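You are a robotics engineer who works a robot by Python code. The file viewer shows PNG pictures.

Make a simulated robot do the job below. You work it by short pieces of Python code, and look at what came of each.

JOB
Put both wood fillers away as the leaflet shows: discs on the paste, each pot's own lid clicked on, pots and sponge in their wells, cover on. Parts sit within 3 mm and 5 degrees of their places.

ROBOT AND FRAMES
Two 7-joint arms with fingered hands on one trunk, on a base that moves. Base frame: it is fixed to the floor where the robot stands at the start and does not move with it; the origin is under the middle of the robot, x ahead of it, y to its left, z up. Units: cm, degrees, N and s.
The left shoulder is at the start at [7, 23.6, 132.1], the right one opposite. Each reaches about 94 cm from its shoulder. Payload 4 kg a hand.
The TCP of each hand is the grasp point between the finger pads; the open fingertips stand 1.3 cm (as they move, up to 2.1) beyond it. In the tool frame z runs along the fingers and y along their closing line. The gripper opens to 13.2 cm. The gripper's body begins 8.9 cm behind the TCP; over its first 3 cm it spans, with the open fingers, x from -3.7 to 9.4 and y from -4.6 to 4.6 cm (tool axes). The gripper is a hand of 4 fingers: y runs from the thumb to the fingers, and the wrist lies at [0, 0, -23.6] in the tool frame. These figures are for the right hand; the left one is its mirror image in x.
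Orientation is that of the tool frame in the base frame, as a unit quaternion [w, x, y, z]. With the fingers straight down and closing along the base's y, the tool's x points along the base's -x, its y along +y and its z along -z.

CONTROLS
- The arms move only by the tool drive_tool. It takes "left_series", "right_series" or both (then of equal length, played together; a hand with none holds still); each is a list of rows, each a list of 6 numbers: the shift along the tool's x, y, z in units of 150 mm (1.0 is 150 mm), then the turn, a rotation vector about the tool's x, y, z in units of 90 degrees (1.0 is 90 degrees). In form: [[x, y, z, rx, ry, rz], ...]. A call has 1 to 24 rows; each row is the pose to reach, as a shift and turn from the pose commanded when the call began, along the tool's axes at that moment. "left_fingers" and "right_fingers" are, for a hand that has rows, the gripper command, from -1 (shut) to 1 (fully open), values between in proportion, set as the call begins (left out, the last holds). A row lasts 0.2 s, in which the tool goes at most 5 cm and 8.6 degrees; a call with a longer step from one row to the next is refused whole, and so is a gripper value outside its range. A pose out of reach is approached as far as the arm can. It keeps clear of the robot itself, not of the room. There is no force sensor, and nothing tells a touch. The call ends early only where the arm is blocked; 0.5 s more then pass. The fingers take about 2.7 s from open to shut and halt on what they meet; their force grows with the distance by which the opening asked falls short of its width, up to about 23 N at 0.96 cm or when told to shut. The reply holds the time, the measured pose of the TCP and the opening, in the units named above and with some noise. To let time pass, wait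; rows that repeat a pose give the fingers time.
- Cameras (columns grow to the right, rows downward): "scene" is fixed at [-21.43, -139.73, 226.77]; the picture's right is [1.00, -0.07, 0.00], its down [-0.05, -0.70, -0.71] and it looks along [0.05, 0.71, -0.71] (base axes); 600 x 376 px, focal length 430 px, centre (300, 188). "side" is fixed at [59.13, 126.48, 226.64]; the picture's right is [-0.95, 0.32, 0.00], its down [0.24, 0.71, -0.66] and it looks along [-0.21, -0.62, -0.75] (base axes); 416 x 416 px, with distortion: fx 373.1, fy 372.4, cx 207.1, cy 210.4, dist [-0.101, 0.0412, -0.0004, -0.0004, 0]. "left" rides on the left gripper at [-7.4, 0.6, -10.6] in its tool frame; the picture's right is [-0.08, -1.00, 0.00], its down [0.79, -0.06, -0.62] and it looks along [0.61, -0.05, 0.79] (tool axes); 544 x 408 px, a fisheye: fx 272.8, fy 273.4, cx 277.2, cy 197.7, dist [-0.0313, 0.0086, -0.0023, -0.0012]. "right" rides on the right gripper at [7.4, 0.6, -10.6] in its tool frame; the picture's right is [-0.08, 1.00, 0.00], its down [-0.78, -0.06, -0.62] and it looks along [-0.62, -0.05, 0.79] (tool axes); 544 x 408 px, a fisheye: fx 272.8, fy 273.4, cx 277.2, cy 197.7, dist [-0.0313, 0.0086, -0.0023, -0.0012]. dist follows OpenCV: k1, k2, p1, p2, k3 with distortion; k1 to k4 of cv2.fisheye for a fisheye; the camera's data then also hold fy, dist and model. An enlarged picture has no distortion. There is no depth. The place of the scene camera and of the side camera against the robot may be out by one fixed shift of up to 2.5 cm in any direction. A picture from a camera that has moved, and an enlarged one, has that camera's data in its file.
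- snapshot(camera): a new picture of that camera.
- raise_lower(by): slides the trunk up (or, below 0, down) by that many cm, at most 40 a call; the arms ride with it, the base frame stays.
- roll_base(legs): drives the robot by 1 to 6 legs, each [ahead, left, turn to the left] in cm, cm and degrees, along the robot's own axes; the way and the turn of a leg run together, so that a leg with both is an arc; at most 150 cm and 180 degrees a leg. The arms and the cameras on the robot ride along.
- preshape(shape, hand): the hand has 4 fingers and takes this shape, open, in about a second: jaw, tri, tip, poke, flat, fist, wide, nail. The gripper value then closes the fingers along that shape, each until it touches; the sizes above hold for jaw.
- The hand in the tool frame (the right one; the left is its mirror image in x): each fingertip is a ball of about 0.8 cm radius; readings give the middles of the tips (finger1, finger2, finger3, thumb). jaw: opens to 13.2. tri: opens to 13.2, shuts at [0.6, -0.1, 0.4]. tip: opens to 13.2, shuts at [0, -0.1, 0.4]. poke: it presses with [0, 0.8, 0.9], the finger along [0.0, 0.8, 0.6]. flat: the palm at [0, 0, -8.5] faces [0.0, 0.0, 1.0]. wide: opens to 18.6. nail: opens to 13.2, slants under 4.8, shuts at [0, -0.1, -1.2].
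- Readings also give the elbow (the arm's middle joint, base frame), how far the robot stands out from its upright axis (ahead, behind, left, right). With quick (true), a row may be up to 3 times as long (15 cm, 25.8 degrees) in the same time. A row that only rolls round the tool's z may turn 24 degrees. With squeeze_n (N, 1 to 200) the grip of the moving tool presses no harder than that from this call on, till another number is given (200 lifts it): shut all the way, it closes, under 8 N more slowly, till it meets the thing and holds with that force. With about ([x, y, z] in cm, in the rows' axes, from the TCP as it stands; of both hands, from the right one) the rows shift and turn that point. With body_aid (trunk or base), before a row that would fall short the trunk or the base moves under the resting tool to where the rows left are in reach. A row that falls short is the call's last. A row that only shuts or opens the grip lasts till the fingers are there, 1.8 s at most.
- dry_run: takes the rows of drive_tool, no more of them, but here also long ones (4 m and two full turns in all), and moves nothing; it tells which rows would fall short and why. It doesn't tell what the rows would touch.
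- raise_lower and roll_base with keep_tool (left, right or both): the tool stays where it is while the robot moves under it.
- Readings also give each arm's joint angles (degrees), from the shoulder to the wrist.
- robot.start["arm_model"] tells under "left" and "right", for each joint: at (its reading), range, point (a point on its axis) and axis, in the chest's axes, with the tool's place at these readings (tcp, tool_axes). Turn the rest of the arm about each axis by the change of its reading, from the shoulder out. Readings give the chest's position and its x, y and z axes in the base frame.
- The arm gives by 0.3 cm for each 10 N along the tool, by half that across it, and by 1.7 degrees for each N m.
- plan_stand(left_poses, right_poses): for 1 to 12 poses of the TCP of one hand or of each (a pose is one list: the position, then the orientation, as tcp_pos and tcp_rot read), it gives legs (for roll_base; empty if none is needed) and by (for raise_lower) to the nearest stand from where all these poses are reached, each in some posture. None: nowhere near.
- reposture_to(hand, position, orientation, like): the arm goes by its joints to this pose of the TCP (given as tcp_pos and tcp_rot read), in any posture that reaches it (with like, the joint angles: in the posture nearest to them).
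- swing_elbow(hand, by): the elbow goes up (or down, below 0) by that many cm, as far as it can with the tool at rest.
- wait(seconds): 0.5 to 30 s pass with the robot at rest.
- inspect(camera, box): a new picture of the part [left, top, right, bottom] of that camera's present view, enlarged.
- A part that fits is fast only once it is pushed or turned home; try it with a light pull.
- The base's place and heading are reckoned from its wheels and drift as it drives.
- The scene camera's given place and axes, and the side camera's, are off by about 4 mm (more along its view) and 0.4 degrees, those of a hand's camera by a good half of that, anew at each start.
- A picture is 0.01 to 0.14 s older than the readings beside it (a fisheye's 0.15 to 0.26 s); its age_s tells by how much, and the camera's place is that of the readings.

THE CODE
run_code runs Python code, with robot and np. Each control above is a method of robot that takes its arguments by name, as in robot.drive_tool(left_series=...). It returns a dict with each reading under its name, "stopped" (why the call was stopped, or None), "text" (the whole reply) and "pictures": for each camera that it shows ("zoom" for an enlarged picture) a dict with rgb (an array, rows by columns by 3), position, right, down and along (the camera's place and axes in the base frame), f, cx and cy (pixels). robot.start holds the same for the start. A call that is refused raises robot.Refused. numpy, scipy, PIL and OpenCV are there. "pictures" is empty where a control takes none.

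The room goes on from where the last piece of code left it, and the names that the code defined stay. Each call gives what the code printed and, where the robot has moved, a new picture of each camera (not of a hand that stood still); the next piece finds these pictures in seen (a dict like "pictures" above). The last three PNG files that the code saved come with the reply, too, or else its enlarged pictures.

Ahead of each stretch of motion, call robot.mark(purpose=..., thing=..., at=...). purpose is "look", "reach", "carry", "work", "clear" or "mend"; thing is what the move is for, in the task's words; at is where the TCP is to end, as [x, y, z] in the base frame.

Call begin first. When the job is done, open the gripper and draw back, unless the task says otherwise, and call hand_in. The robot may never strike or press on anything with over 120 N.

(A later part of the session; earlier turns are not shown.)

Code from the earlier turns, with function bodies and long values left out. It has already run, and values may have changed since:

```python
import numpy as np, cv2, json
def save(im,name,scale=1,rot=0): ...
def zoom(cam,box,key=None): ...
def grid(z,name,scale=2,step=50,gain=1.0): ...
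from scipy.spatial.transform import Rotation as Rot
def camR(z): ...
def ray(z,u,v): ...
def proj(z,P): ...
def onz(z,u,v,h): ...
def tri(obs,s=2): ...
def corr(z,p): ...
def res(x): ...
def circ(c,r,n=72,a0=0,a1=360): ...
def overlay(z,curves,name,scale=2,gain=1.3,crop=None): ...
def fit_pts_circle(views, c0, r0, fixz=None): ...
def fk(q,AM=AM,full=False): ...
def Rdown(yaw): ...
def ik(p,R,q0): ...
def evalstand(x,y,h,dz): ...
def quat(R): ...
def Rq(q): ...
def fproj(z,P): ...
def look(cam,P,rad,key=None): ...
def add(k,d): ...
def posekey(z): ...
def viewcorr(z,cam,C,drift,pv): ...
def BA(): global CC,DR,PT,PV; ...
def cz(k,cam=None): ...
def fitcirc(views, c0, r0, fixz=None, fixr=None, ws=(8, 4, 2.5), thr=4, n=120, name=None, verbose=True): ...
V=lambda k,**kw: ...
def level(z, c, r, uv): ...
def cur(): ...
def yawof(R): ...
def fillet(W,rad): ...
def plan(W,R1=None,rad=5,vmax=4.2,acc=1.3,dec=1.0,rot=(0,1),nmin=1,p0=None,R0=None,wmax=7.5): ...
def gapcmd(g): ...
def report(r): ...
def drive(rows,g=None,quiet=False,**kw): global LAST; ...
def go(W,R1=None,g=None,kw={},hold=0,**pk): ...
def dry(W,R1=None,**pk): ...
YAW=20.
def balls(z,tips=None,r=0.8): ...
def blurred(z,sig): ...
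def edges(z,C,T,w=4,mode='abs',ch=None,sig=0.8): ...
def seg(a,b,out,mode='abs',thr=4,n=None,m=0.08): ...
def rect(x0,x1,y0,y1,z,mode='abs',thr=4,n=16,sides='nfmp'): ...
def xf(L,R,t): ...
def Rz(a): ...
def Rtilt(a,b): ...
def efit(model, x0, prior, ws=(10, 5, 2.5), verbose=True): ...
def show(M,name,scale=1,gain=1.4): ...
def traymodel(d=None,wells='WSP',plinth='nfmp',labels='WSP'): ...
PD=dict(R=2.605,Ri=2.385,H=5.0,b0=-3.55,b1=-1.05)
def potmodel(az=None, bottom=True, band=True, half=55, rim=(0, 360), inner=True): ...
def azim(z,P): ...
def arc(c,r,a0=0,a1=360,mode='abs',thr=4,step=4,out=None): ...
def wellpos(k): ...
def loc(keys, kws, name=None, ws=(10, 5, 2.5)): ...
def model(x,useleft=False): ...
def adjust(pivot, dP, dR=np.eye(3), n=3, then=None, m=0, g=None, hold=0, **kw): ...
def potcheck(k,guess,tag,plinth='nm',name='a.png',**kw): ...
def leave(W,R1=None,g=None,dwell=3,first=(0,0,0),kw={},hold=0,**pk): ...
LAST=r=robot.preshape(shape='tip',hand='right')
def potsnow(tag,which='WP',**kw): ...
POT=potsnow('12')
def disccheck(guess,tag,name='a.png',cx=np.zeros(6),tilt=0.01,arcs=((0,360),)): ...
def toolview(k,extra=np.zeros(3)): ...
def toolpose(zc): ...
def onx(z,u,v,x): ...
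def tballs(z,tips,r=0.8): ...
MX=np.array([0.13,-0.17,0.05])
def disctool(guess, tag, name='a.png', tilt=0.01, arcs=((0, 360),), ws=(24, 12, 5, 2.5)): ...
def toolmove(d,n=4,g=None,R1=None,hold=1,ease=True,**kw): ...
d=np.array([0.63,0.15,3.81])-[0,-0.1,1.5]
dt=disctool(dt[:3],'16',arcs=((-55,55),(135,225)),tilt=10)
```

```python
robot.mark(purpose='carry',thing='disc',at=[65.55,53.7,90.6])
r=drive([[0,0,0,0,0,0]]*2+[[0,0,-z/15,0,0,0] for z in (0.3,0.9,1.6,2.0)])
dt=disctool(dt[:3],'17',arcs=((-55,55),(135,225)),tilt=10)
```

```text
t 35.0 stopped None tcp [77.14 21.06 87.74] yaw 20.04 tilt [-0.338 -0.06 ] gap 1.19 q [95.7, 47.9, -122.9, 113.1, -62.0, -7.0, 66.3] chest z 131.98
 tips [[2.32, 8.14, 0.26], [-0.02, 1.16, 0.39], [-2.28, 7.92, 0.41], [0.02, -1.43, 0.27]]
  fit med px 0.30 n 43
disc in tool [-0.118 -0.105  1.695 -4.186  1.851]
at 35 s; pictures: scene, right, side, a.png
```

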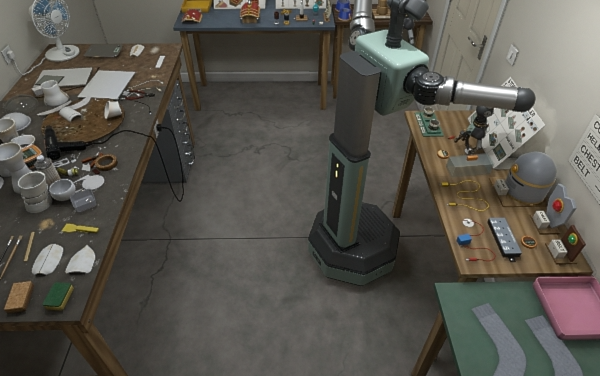

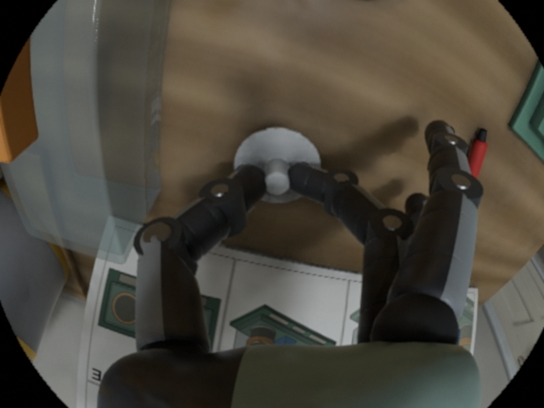

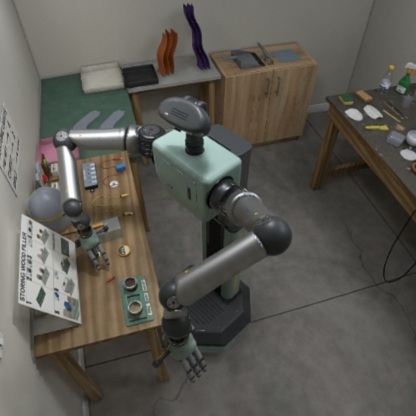

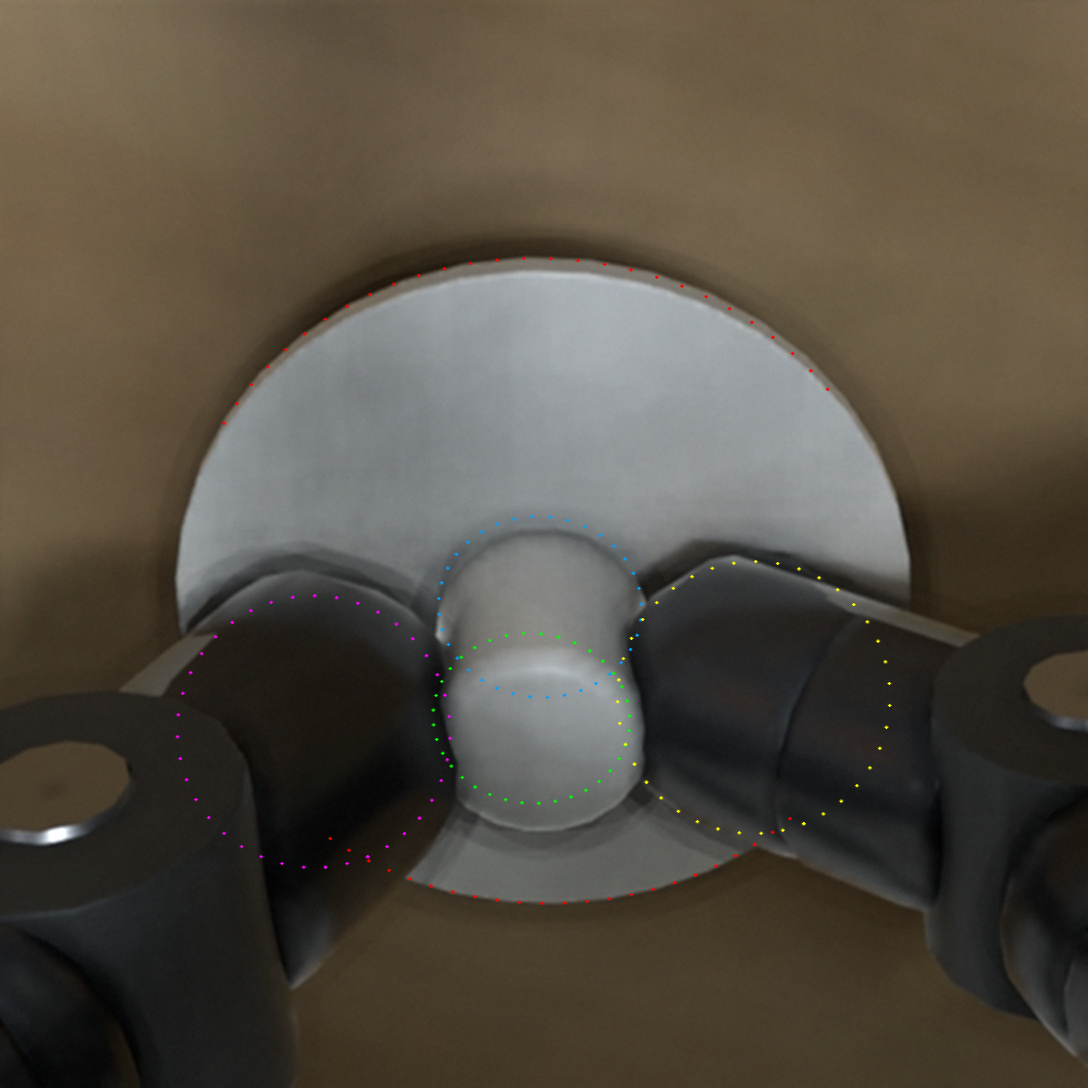

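```python
DM=[0.7,0,-1.0]
def tlook(P,rad,key):
    z0=toolview(robot.snapshot(camera='right')['pictures']['right'],MX);uv=fproj(z0,circ(P,rad,24))
    zoom('right',[*np.maximum(uv.min(0),0),*np.minimum(uv.max(0),[544,408])],key);return toolview(key,MX)
def discmodel(arcs=((-55,55),(145,215))):
    return [arc([0,0,0],2.3,*a,mode=DM,thr=3,step=2) for a in arcs]+[arc([0,0,0],0.65,-50,50,mode='up',thr=2,step=10)][:0]
def disctool(guess,tag,name='a.png',tilt=0.01,arcs=((-55,55),(145,215)),ws=(12,5,2.5),zr=None):
    zr=zr or tlook(guess[:3],3.3,'right_d'+tag)
    model=lambda x:[(zr,xf(discmodel(arcs),Rtilt(x[3],x[4]),x[:3]))]
    x=efit(model,[*guess[:3],0,0],lambda x:x[3:]/tilt,ws=ws);print('disc in tool',x)
    Rt=Rtilt(x[3],x[4])
    if name: overlay(zr,[np.vstack([e['P'] for e in model(x)[0][1]])]+[circ([0,0,-1.4],0.58,36)@Rt.T+x[:3],circ([0,0,0],0.65,36)@Rt.T+x[:3]],name,gain=1.4)
    return x
dt=disctool(np.array([-0.06,-0.1,1.5]),'17',tilt=5,name=None)
p,R=cur();R1=Rdown(YAW)
tgt=POT['P']+[0,0,0.9]-R1@dt[:3]+[-0.05,0,0];print(tgt)
r=go([[p[0],p[1],94.5],[tgt[0],tgt[1],94.5],tgt],R1,rad=[5,2],vmax=3.8,acc=1.0,dec=0.5,hold=2)
def pottool(guess,zr,arcs,inner=True,band=True):
    # pot rim in the tool frame (z down)
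    L=[arc([0,0,0],PD['R'],*a,mode='down',thr=3,step=2) for a in arcs]
    if inner: L+=[arc([0,0,0],PD['Ri'],*a,mode='up',thr=3,step=2) for a in arcs]
    if band: L+=[arc([0,0,-PD['b1']],PD['R']+.01,-50,50,mode='down',thr=6,step=2.5,out=[0,0,1]),arc([0,0,-PD['b0']],PD['R']+.01,-50,50,mode='up',thr=6,step=2.5,out=[0,0,1])]
    return L
look('right',wellpos('S')+[-4,0,0],10,'right_t18');cx=loc(['right_t18'],[dict(wells='',plinth='n')])
p_,R_=toolpose(corr(cz('right_t18'),cx));pt=R_.T@(POT['P']-p_);print('pot in tool by the tray',pt)
zr=tlook([0,0,2],4,'right_d18');dt=disctool(dt,'18',tilt=5,zr=zr,name=None)
overlay(zr,[circ(pt,2.605),circ(pt,2.376),circ([0,0,0],2.3)@Rtilt(*dt[3:]).T+dt[:3]],'a.png');
```

```text
fit med px 0.12 n 87
disc in tool [-0.024 -0.077  1.425 -0.305  0.993]
[65.453 53.766 92.065]
t 39.5 stopped None tcp [65.49 53.67 91.85] yaw 20.04 tilt [0.093 0.133] gap 1.18 q [93.4, -4.8, -110.6, 84.1, -69.4, 5.1, 93.2] chest z 131.89
 tips [[2.26, 7.83, 0.4], [-0.02, 1.16, 0.39], [-2.31, 7.69, 0.45], [0.02, -1.43, 0.27]]
  fit med px 0.12 n 168
  cam corr [-0.035  0.234 -0.023] [ 0.024  0.074 -0.06 ]
pot in tool by the tray [-0.004 -0.227  2.105]
  fit med px 0.12 n 86
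disc in tool [-0.009 -0.076  1.471 -2.277  0.681]
at 40 s; pictures: scene, right, side, a.png
```

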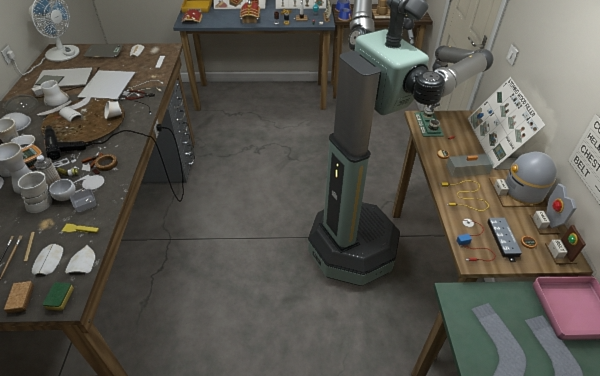

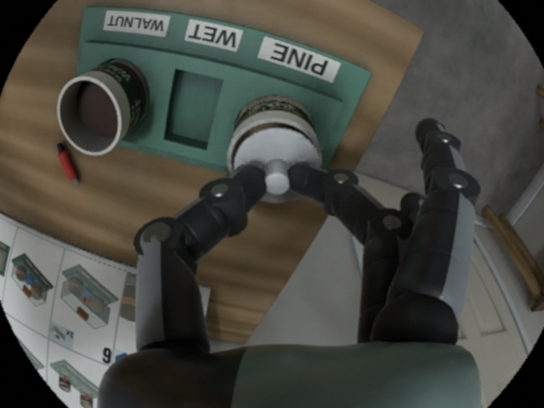

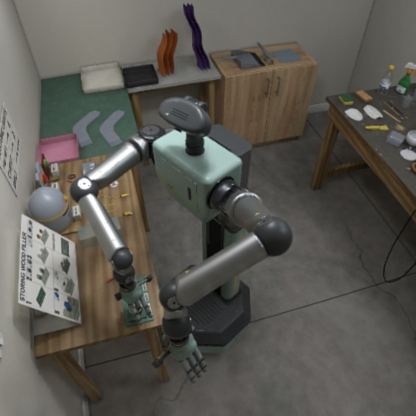

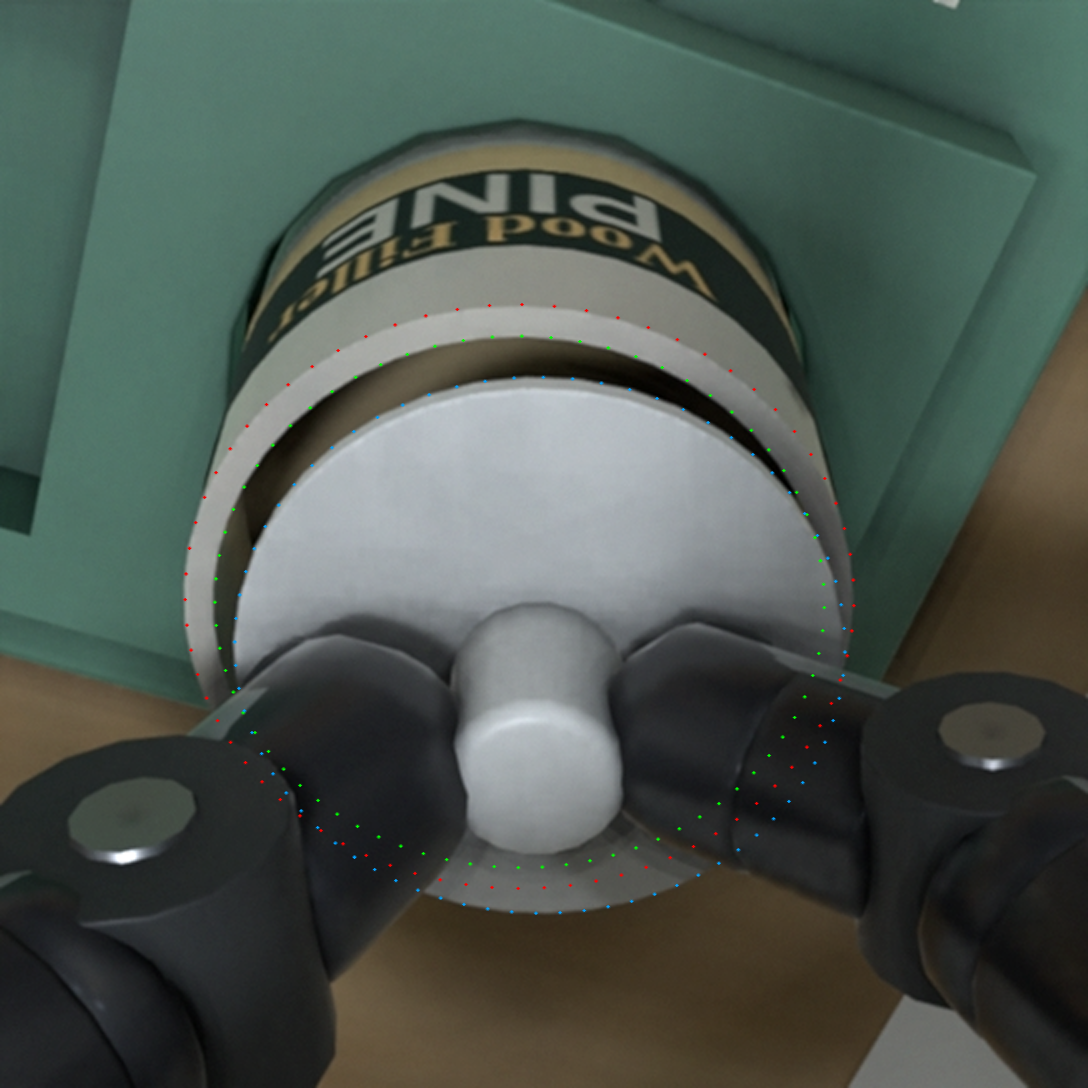

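```python
dt=np.array([-0.024,-0.077,1.425,-0.3,1.0])
look('left',[64,48,85],9,'left_t18');cl=loc(['left_t18'],[dict(wells='S',plinth='nfp')],ws=(14,8,4,2.5))
look('left',POT['P'],4,'left_d18');zl=corr(cz('left_d18'),cl)
D=(circ([0,0,0],2.3)@Rtilt(*dt[3:]).T+dt[:3])@R_.T+p_
overlay(zl,[circ(POT['P'],2.605),circ(POT['P'],2.376),D],'a.png');
```

```text
fit med px 0.10 n 121
  cam corr [-0.038 -0.121  0.042] [0.017 0.02  0.046]
at 40 s; pictures: a.png
```

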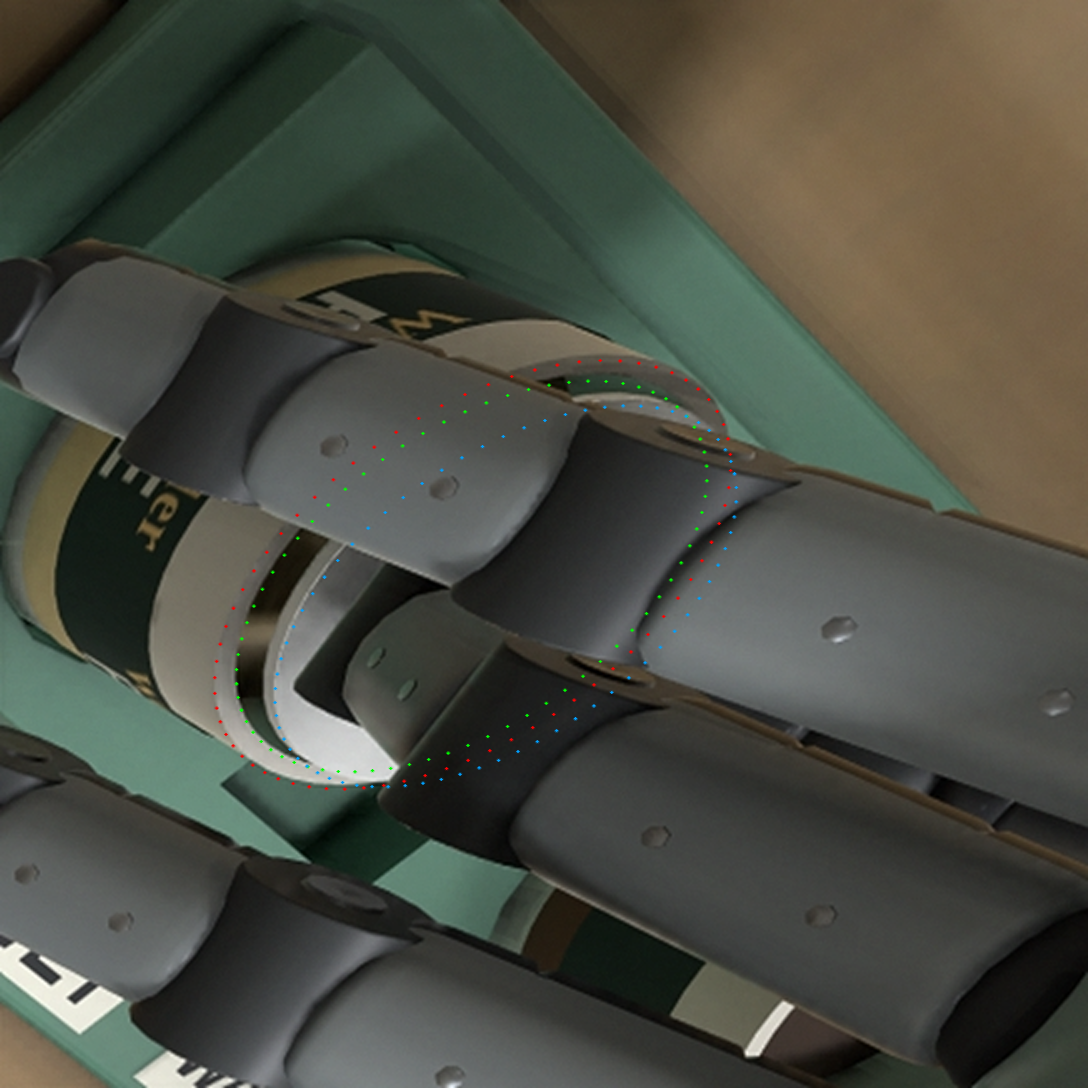

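```python
print(onx(zr,992/2,733/2,0.9),onx(zr,132/2,816/2,0.9))
d=pt-dt[:3]
rows=[[d[0],d[1],0.15],[d[0],d[1],0.35],[d[0],d[1],0.6],[d[0],d[1],0.9],[d[0],d[1],1.15],[d[0],d[1],1.3],[d[0],d[1],1.3]]
r=drive([list(np.array(a)/15)+[0,0,0] for a in rows])
def trayfix(tag):
    look('right',wellpos('S')+[-4,0,0],10,'right_t'+tag);cx=loc(['right_t'+tag],[dict(wells='',plinth='n')])
    return toolpose(corr(cz('right_t'+tag),cx))
p_,R_=trayfix('19');pt=R_.T@(POT['P']-p_);print('pot in tool by the tray',pt)
zr=tlook([0,0,1],4,'right_d19')
overlay(zr,[circ(pt,2.605),circ(pt,2.376),circ([0,0,0],2.3)@Rtilt(*dt[3:]).T+dt[:3],circ([0,0,-1.4],0.58,36)@Rtilt(*dt[3:]).T+dt[:3]],'a.png');
```

```text
[ 0.9    2.777 -1.069] [ 0.9   -2.528 -1.373]
t 41.0 stopped None tcp [65.41 53.58 90.62] yaw 20.04 tilt [0.093 0.133] gap 1.18 q [92.1, -5.0, -111.4, 83.4, -68.7, 4.2, 92.9] chest z 131.89
 tips [[2.26, 7.83, 0.4], [-0.02, 1.16, 0.39], [-2.31, 7.69, 0.45], [0.02, -1.43, 0.27]]
  fit med px 0.10 n 168
  cam corr [-0.151  0.119  0.205] [ 0.03  -0.026  0.088]
pot in tool by the tray [-0.139 -0.092  0.997]
at 41 s; pictures: scene, right, side, a.png
```

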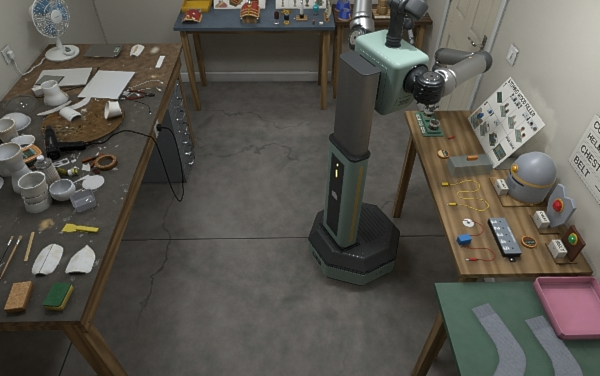

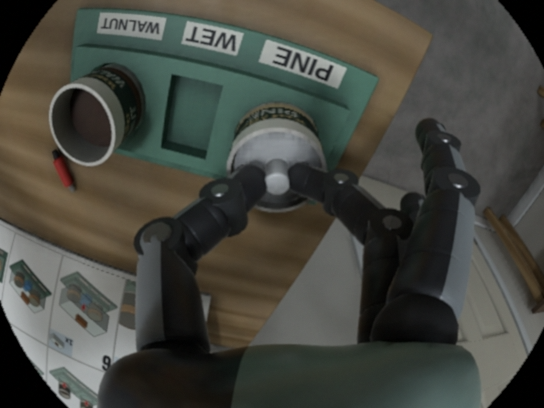

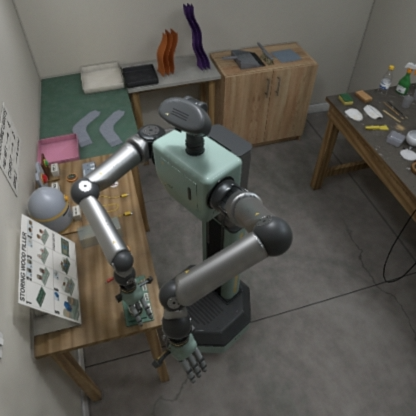

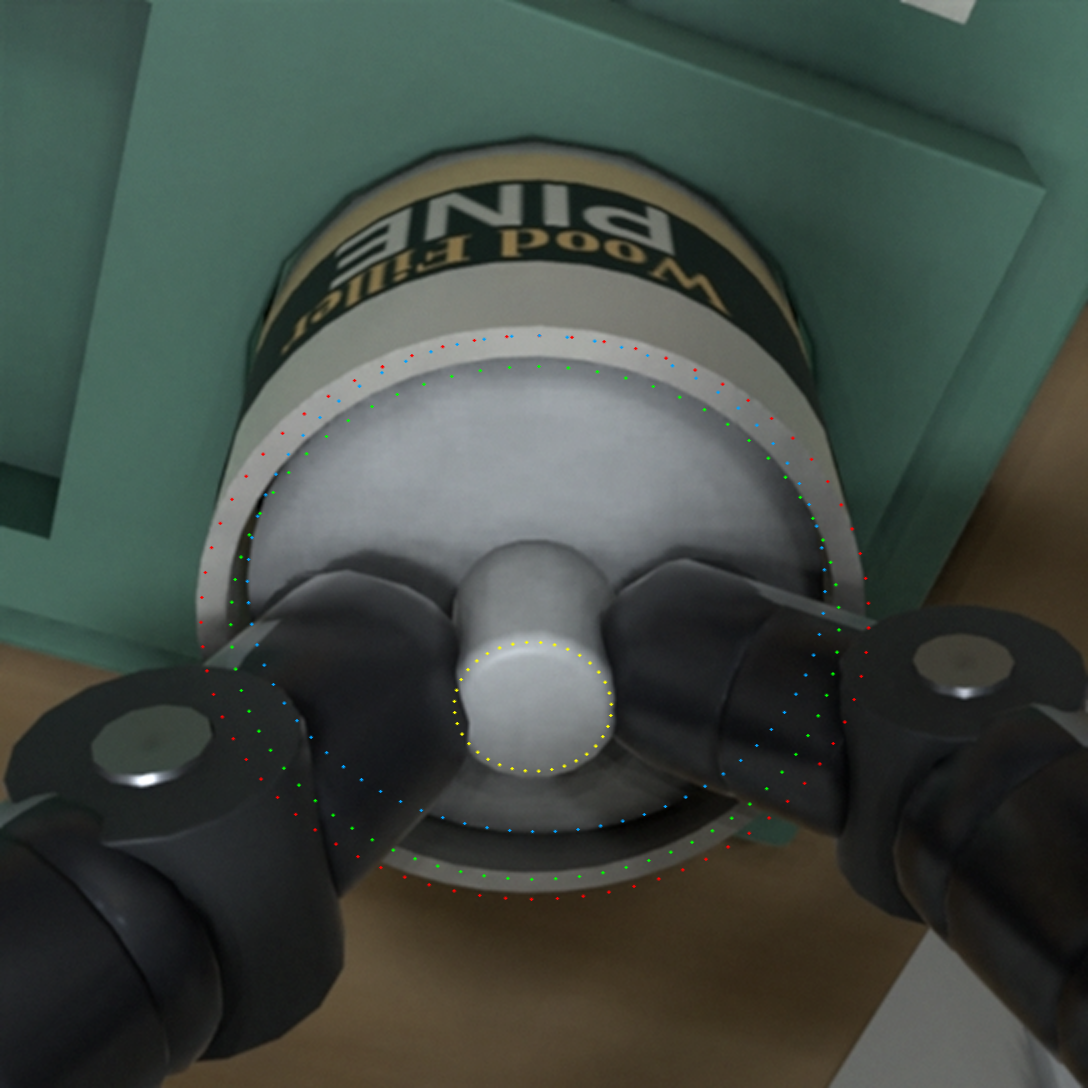

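```python
r=drive([list(np.array(a)/15)+[0,0,0] for a in ([-0.05,0,0.25],[-0.05,0,0.42])])
robot.mark(purpose='clear',thing='disc',at=(cur()[0]+[0,0,5]).tolist())
r=drive(np.zeros((3,6)),g=1.8)
p_,R_=trayfix('20');pt=R_.T@(POT['P']-p_);print('pot in tool by the tray',pt)
zr=tlook([0,0,1],4,'right_d20')
overlay(zr,[circ(pt,2.605),circ(pt,2.376),circ(pt+[0,0,1.85],2.3),circ(pt+[0,0,0.45],0.58,36)],'a.png');
```

```text
t 41.9 stopped None tcp [65.43 53.63 90.23] yaw 20.04 tilt [0.206 0.153] gap 1.18 q [91.7, -5.2, -111.7, 83.0, -68.4, 3.9, 92.7] chest z 131.89
 tips [[2.26, 7.83, 0.4], [-0.02, 1.16, 0.39], [-2.31, 7.69, 0.45], [0.02, -1.43, 0.27]]
t 43.6 stopped None tcp [65.46 53.66 90.27] yaw 20.04 tilt [0.093 0.133] gap 1.84 q [91.7, -5.2, -111.6, 82.9, -68.4, 4.0, 92.5] chest z 131.89
 tips [[2.26, 7.83, 0.4], [0.03, 1.29, 0.46], [-2.31, 7.69, 0.45], [-0.08, -1.59, 0.19]]
  fit med px 0.12 n 168
  cam corr [0.002 0.124 0.037] [0.002 0.03  0.029]
pot in tool by the tray [-0.079 -0.068  0.513]
at 44 s; pictures: scene, right, side, a.png
```

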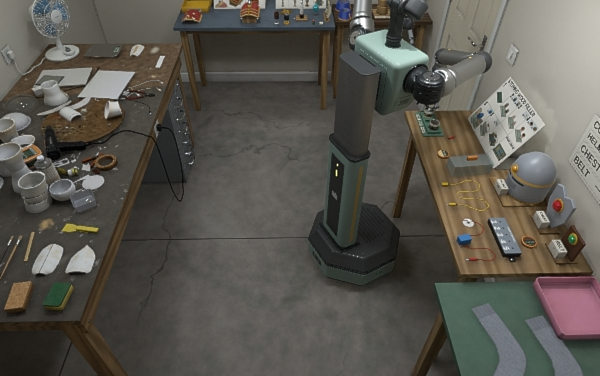

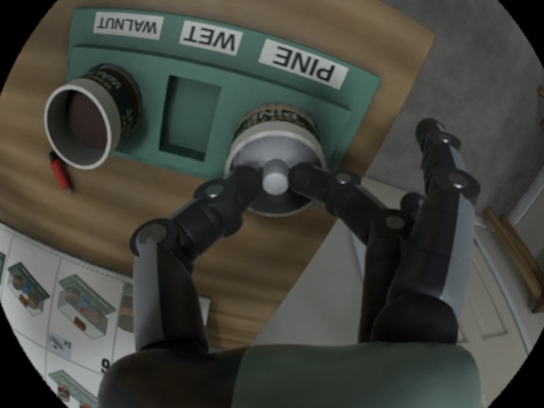

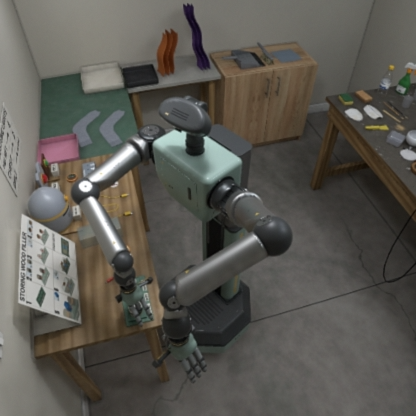

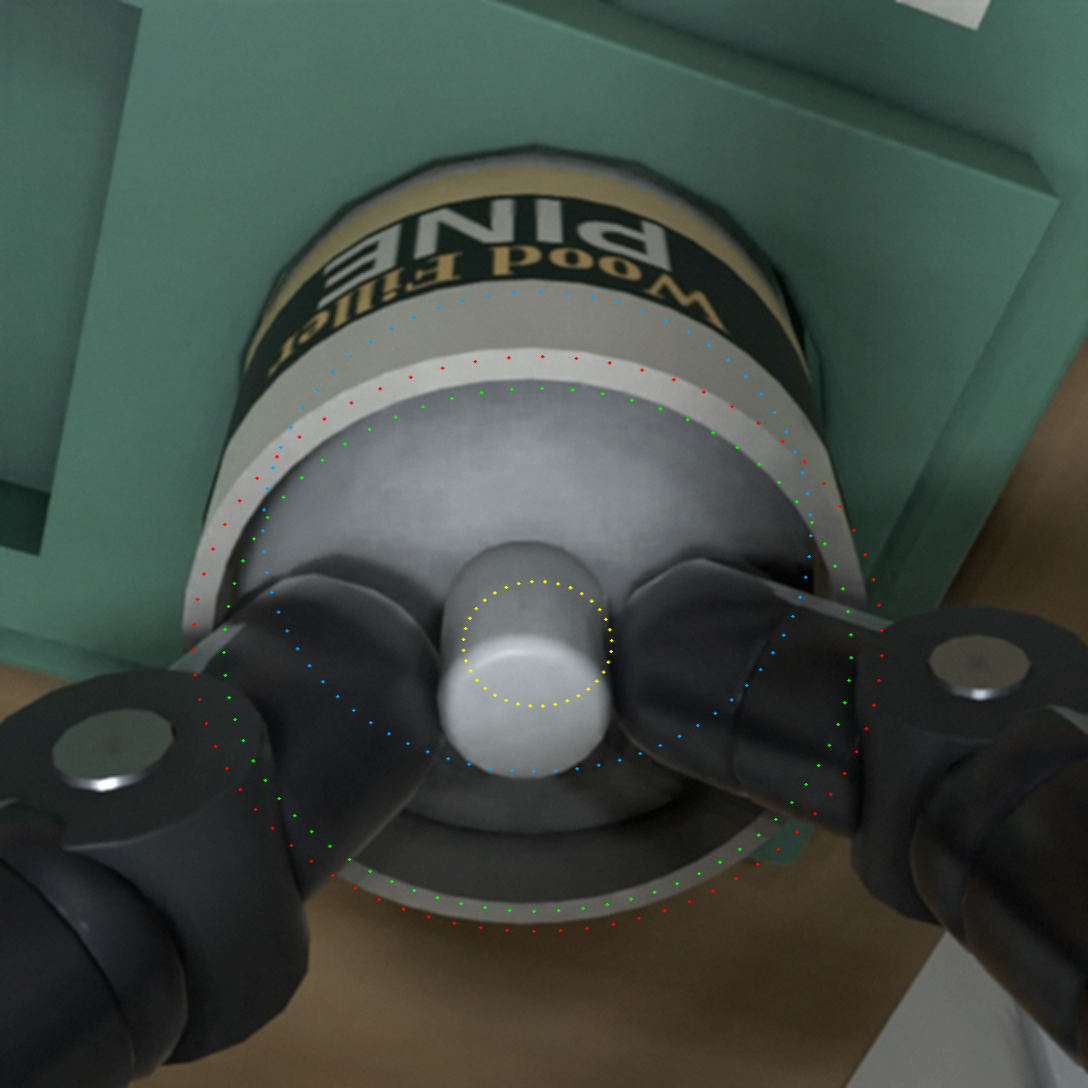

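```python
r=drive([[0,0,-0.08/15,0,0,0]]*3,g=2.4)
p_,R_=trayfix('21');pt=R_.T@(POT['P']-p_);print('pot in tool by the tray',pt)
zr=tlook([0,0,1],4,'right_d21')
overlay(zr,[circ(pt,2.605),circ(pt,2.376),circ(pt+[0,0,1.85],2.3),circ(pt+[0,0,0.45],0.58,36)],'a.png');
```

```text
t 46.1 stopped None tcp [65.36 53.82 90.41] yaw 19.92 tilt [-0.079  0.451] gap 2.39 q [91.8, -5.0, -111.5, 83.0, -68.2, 4.0, 92.5] chest z 131.89
 tips [[2.25, 10.22, -1.2], [0.03, 1.46, 0.28], [-2.27, 9.97, -0.94], [0.08, -1.93, 0.19]]
  fit med px 0.11 n 168
  cam corr [-0.071  0.041  0.176] [ 0.035  0.    -0.03 ]
pot in tool by the tray [ 0.001 -0.201  0.666]
at 46 s; pictures: scene, right, side, a.png
```

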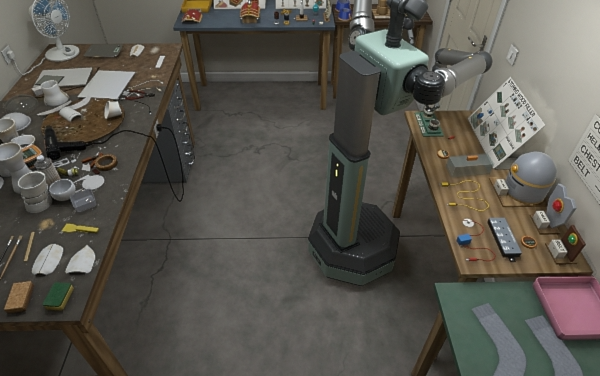

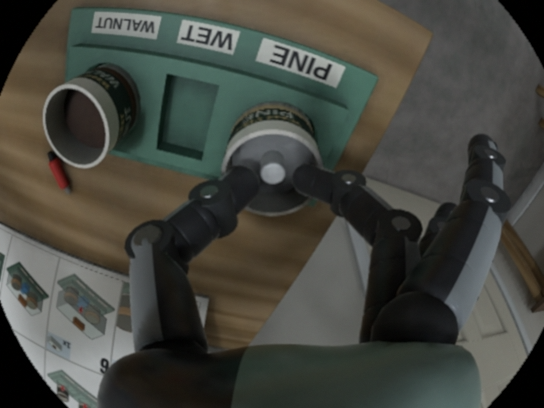

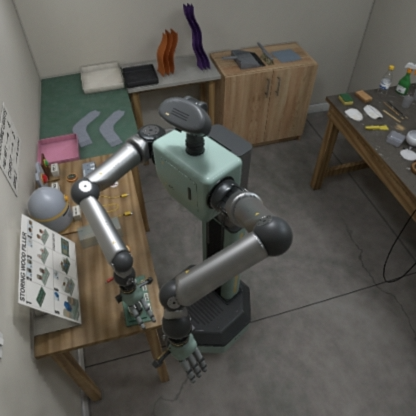

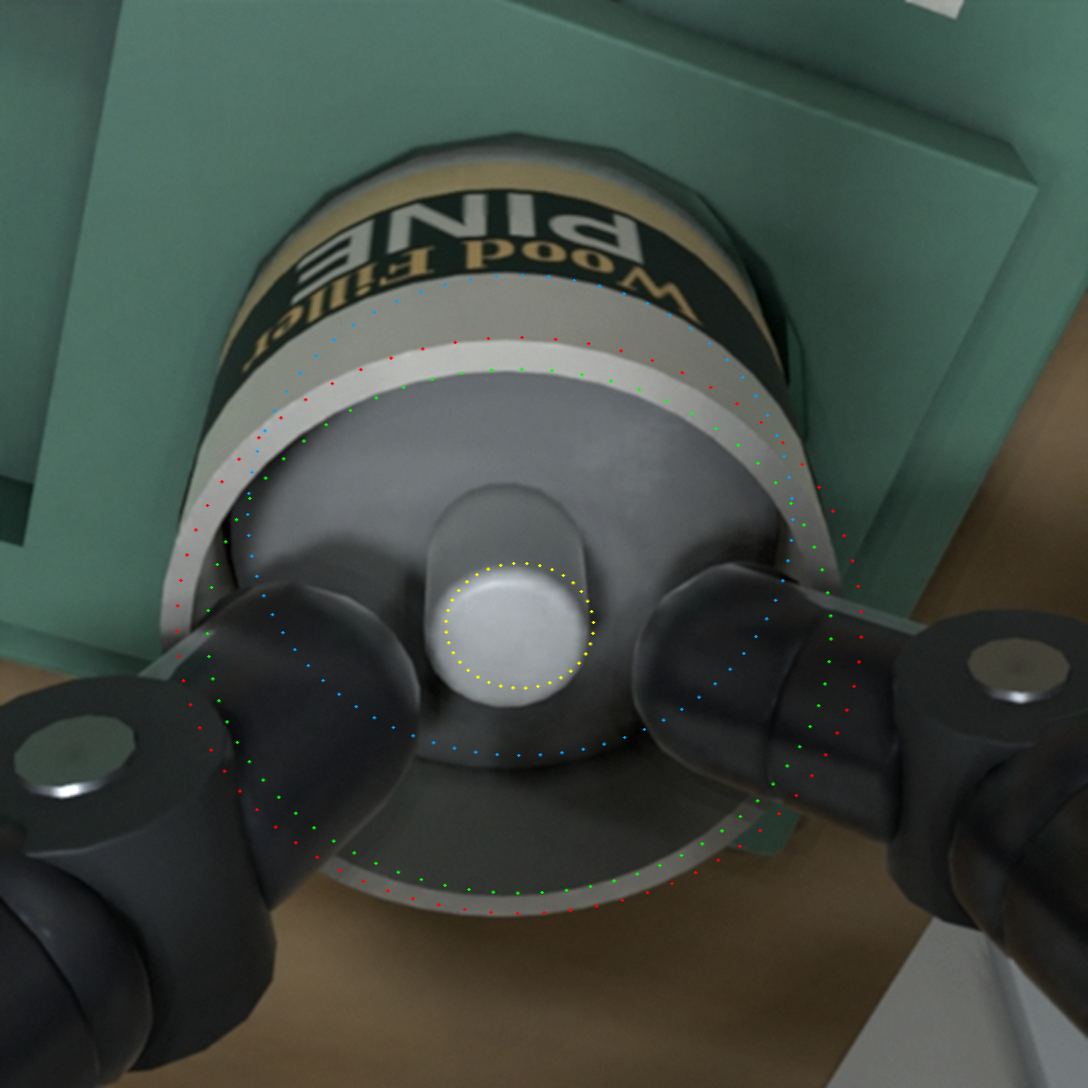

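```python
r=drive([[0,0,-z/15,0,0,0] for z in (0.3,0.8,1.6,2.8,4.0,4.6)])
def inpot(k,tag,name='a.png'):
    p_,R_=trayfix(tag);pt=R_.T@(POT[k]-p_)
    zr=tlook(pt,3.6,'right_d'+tag)
    m=lambda x:[(zr,xf(pottool(None,None,((-70,70),(150,210))),Rtilt(x[3],x[4]),x[:3]))]
    x=efit(m,[*pt,0,0],lambda x:x[3:]/1,ws=(16,8,4,2.5));POT[k]=R_@x[:3]+p_;print('pot',x,'off well',POT[k]-wellpos(k))
    m2=lambda y:[(zr,[arc(y[:3],2.3,110,250,mode='down',thr=2,step=2),arc(y[:3],0.65,-70,70,mode='up',thr=1,step=6),arc(y[:3]+[0,0,-1.35],0.63,110,250,mode='down',thr=2,step=6)])]
    y=efit(m2,x[:3]+[0,0,1.8],lambda y:(y[:2]-x[:2])/0.1,ws=(12,6,3));print('disc top under the rim',y-x[:3])
    overlay(zr,[e['P'] for e in m(x)[0][1]+m2(y)[0][1]],name)
inpot('P','22')
```

```text
t 47.8 stopped None tcp [65.4  53.66 94.92] yaw 19.92 tilt [0.113 0.02 ] gap 2.07 q [98.2, -4.5, -110.4, 86.7, -69.4, 9.0, 95.5] chest z 131.89
 tips [[2.28, 10.15, -1.08], [-0.01, 1.5, 0.53], [-2.27, 9.97, -0.94], [0.04, -1.77, 0.19]]
  fit med px 0.11 n 168
  cam corr [-0.001  0.011  0.1  ] [ 0.024 -0.019  0.022]
  fit med px 0.74 n 72
pot [ 0.183  0.055  4.652  2.028 -1.498] off well [-0.28   0.025  4.463]
  fit med px 0.76 n 14
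disc top under the rim [-0.037  0.026  2.102]
at 48 s; pictures: scene, right, side, a.png
```

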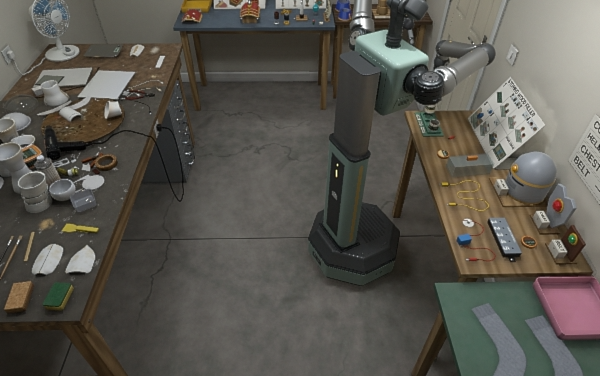

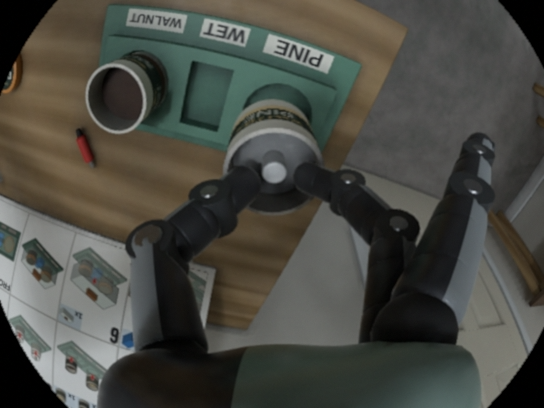

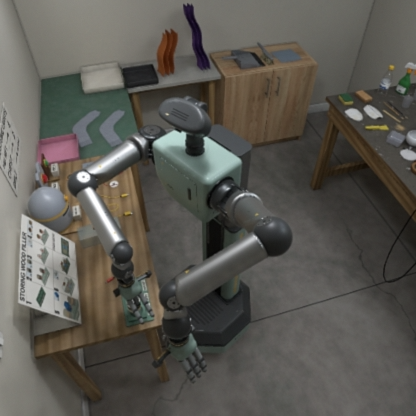

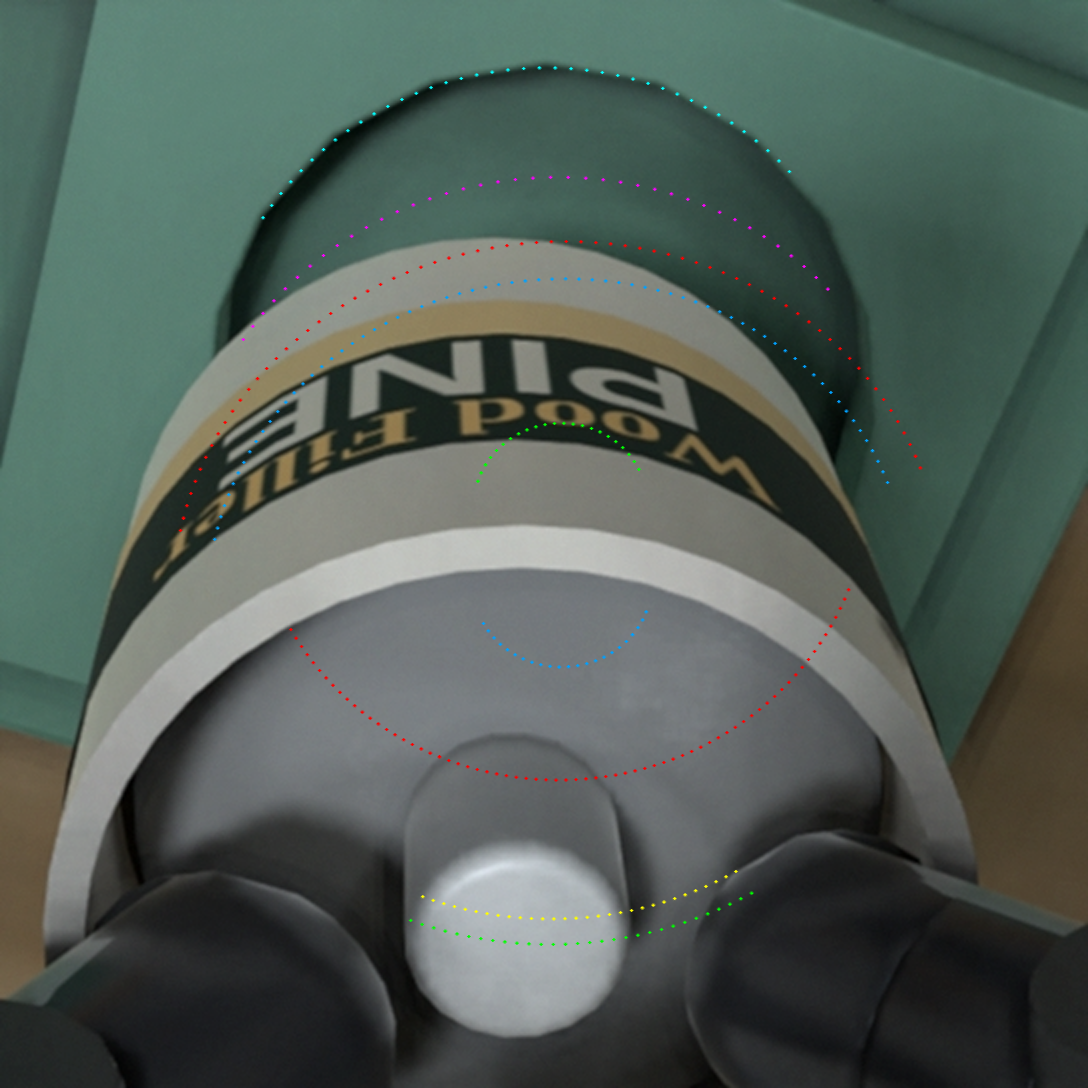

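```python
p,R=cur()
def heldpot(k,guess,tag,name='a.png',bottom=True):
    look('right',wellpos('S')+[-4,0,0],10,'right_t'+tag);cx=loc(['right_t'+tag],[dict(wells='',plinth='n')])
    look('right',guess-[0,0,1],4.5,'right_h'+tag);zr=corr(cz('right_h'+tag),cx)
    az=azim(zr,guess)
    L=potmodel(az,half=50,rim=(az-70,az+70),bottom=bottom)+potmodel(az,rim=(az+152,az+208),bottom=False,band=False)
    model=lambda x:[(zr,xf(L,Rtilt(x[3],x[4]),x[:3]))]
    x=efit(model,[*guess,0,0],lambda x:x[3:]/5,ws=(16,8,4,2.5))
    foot=x[:3]+Rtilt(x[3],x[4])@[0,0,-PD['H']];print('pot',x,'foot-well',foot-wellpos(k))
    p_,R_=toolpose(zr);print('in tool',R_.T@(x[:3]-p_))
    show(model(x),name,scale=2);return x,foot
p_,R_=trayfix('22')
x,foot=heldpot('P',p_+R_@np.array([0,-0.25,0.65]),'23')
```

```text
fit med px 0.11 n 168
  cam corr [-0.001  0.011  0.099] [ 0.022 -0.021  0.024]
  fit med px 0.10 n 168
  cam corr [-0.002  0.011  0.099] [ 0.022 -0.021  0.023]
  fit med px 0.24 n 214
pot [65.568 53.508 94.247 -2.282  1.887] foot-well [ 0.168 -0.345  3.482]
in tool [ 0.007 -0.232  0.723]
at 48 s; pictures: a.png
```

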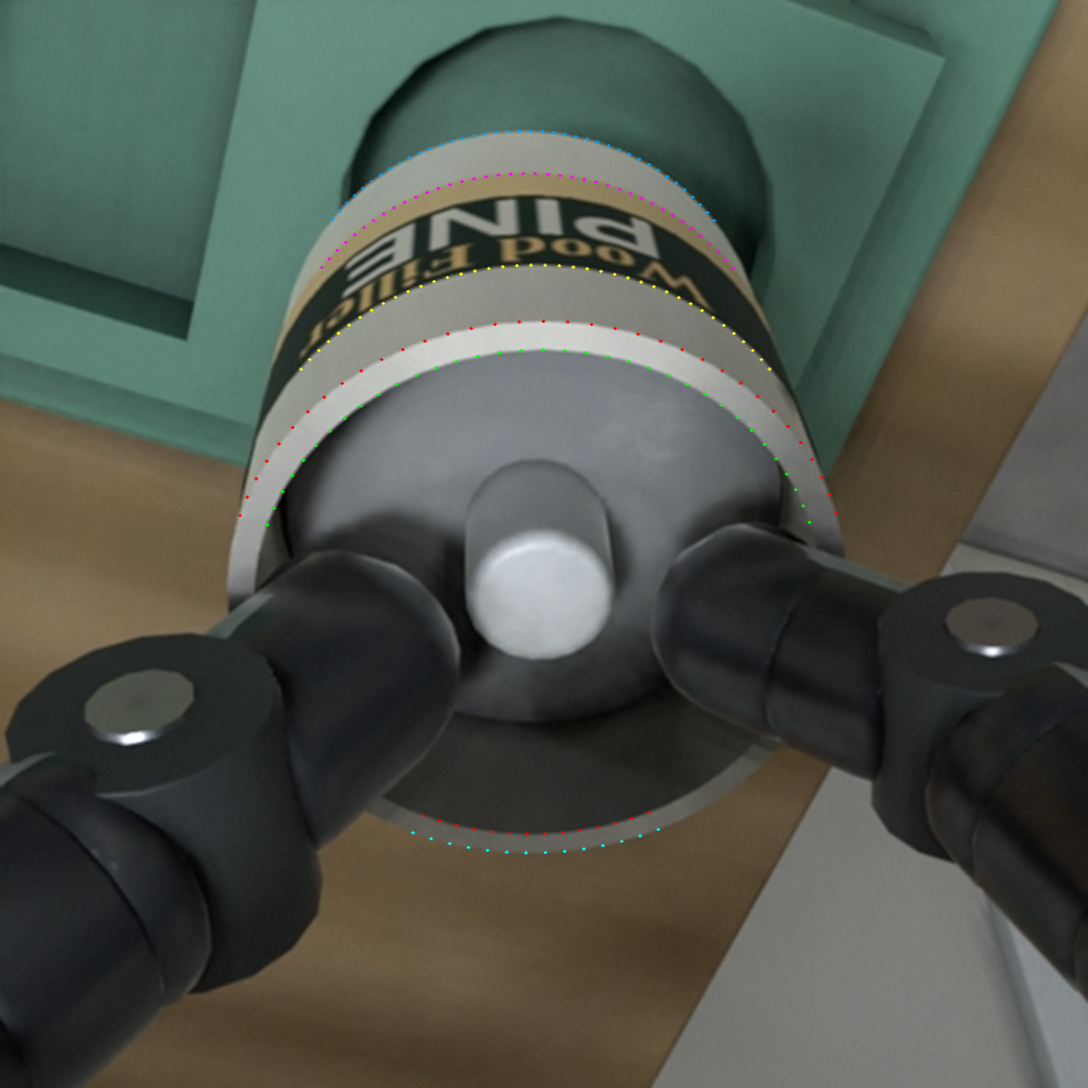

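```python
robot.mark(purpose='mend',thing='pine pot',at=[65.5,53.7,90.4])
d=wellpos('P')-foot;d[2]=-3.1
r=adjust(foot,d,Rtilt(2.2,-1.85),n=5,hold=1)
x,foot=heldpot('P',np.array([*wellpos('P')[:2],x[2]-3.1]),'24')
```

```text
t 49.6 stopped None tcp [65.5  53.71 91.76] yaw 19.90 tilt [-1.823  1.773] gap 2.05 q [94.3, -3.2, -111.8, 85.4, -65.8, 6.9, 93.1] chest z 131.9
 tips [[2.28, 10.15, -1.08], [0.02, 1.51, 0.45], [-2.27, 9.97, -0.94], [0.02, -1.92, 0.16]]
  fit med px 0.10 n 168
  cam corr [ 0.038  0.142 -0.032] [0.    0.033 0.008]
  fit med px 0.14 n 179
pot [65.611 53.617 90.972 -0.037 -0.786] foot-well [ 0.019 -0.007  0.201]
in tool [ 0.004 -0.286  0.746]
at 50 s; pictures: scene, right, side, a.png
```

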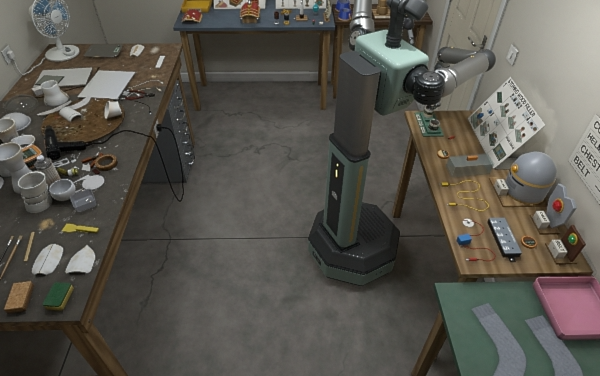

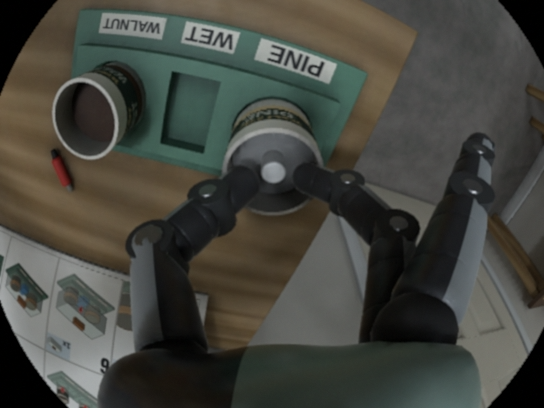

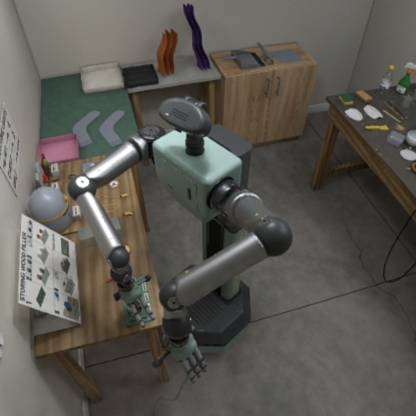

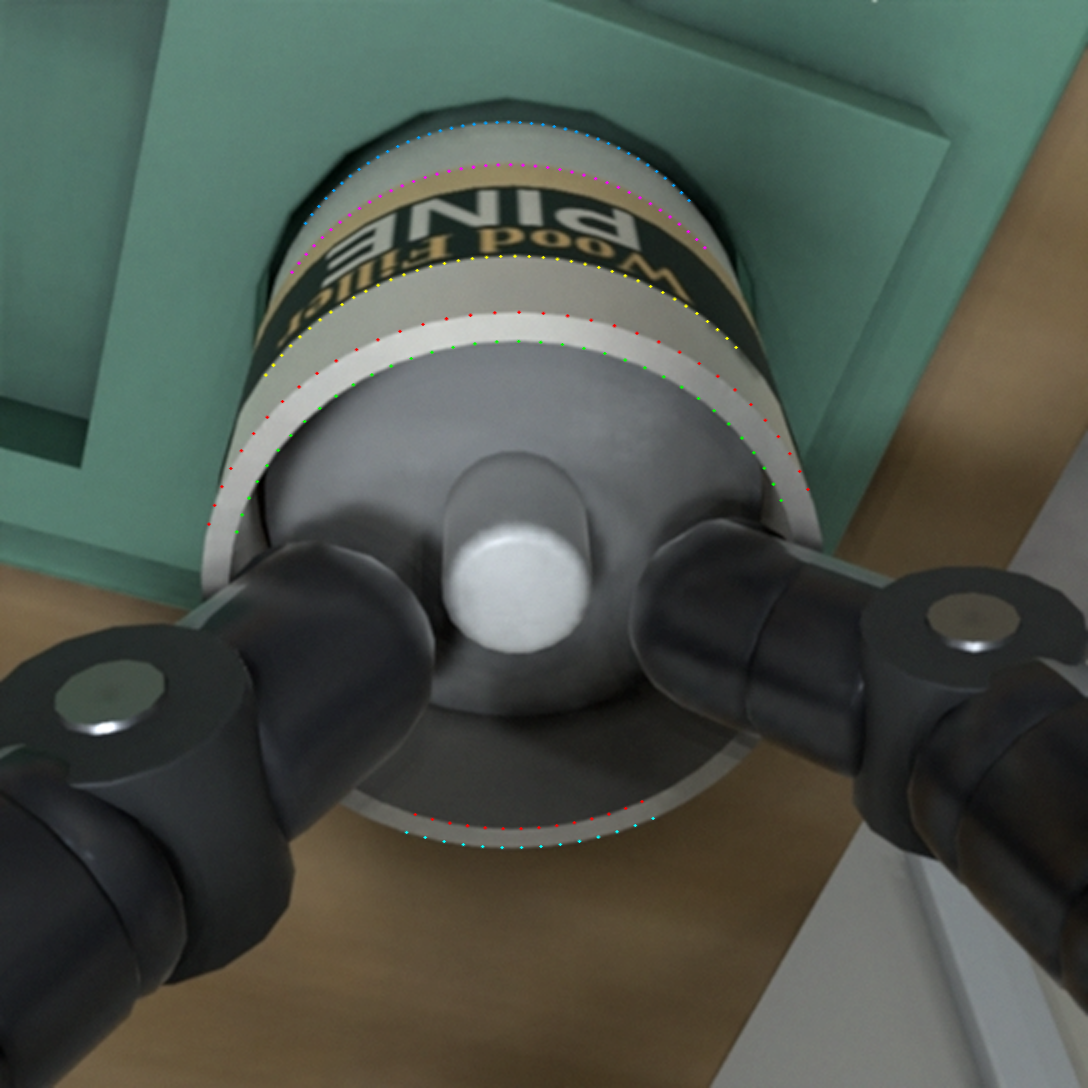

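```python
r=adjust(foot,[-0.01,0.01,-0.25],Rtilt(0,0.5),n=1,then=[0,0,-0.97],m=3,hold=1)
x,foot=heldpot('P',np.array([*wellpos('P')[:2],89.75]),'25',bottom=False)
assert abs(x[2]-89.75)<0.2
r=drive([[0]*6]*3+[[0,0,-z/15,0,0,0] for z in (0.2,0.5,0.9,1.2)],g=1.2)
x,foot=heldpot('P',np.array([*wellpos('P')[:2],89.75]),'26',bottom=False)
```

```text
t 50.9 stopped None tcp [65.41 53.87 90.54] yaw 20.14 tilt [-2.066  1.146] gap 2.05 q [93.1, -4.1, -112.7, 83.6, -65.5, 6.8, 92.4] chest z 131.9
 tips [[2.28, 10.15, -1.08], [0.02, 1.51, 0.45], [-2.26, 10.07, -1.12], [0.02, -1.92, 0.16]]
  fit med px 0.11 n 168
  cam corr [-0.055  0.07   0.   ] [ 0.035  0.03  -0.053]
  fit med px 0.48 n 131
pot [65.737 53.709 89.539 -2.159 -1.205] foot-well [ 0.327  0.121 -1.228]
in tool [-0.141 -0.313  0.997]
Traceback (most recent call last):
  File "code48", line 4, in <module>
    assert abs(x[2]-89.75)<0.2
           ^^^^^^^^^^^^^^^^^^^
AssertionError
at 51 s; pictures: scene, right, side, a.png
```

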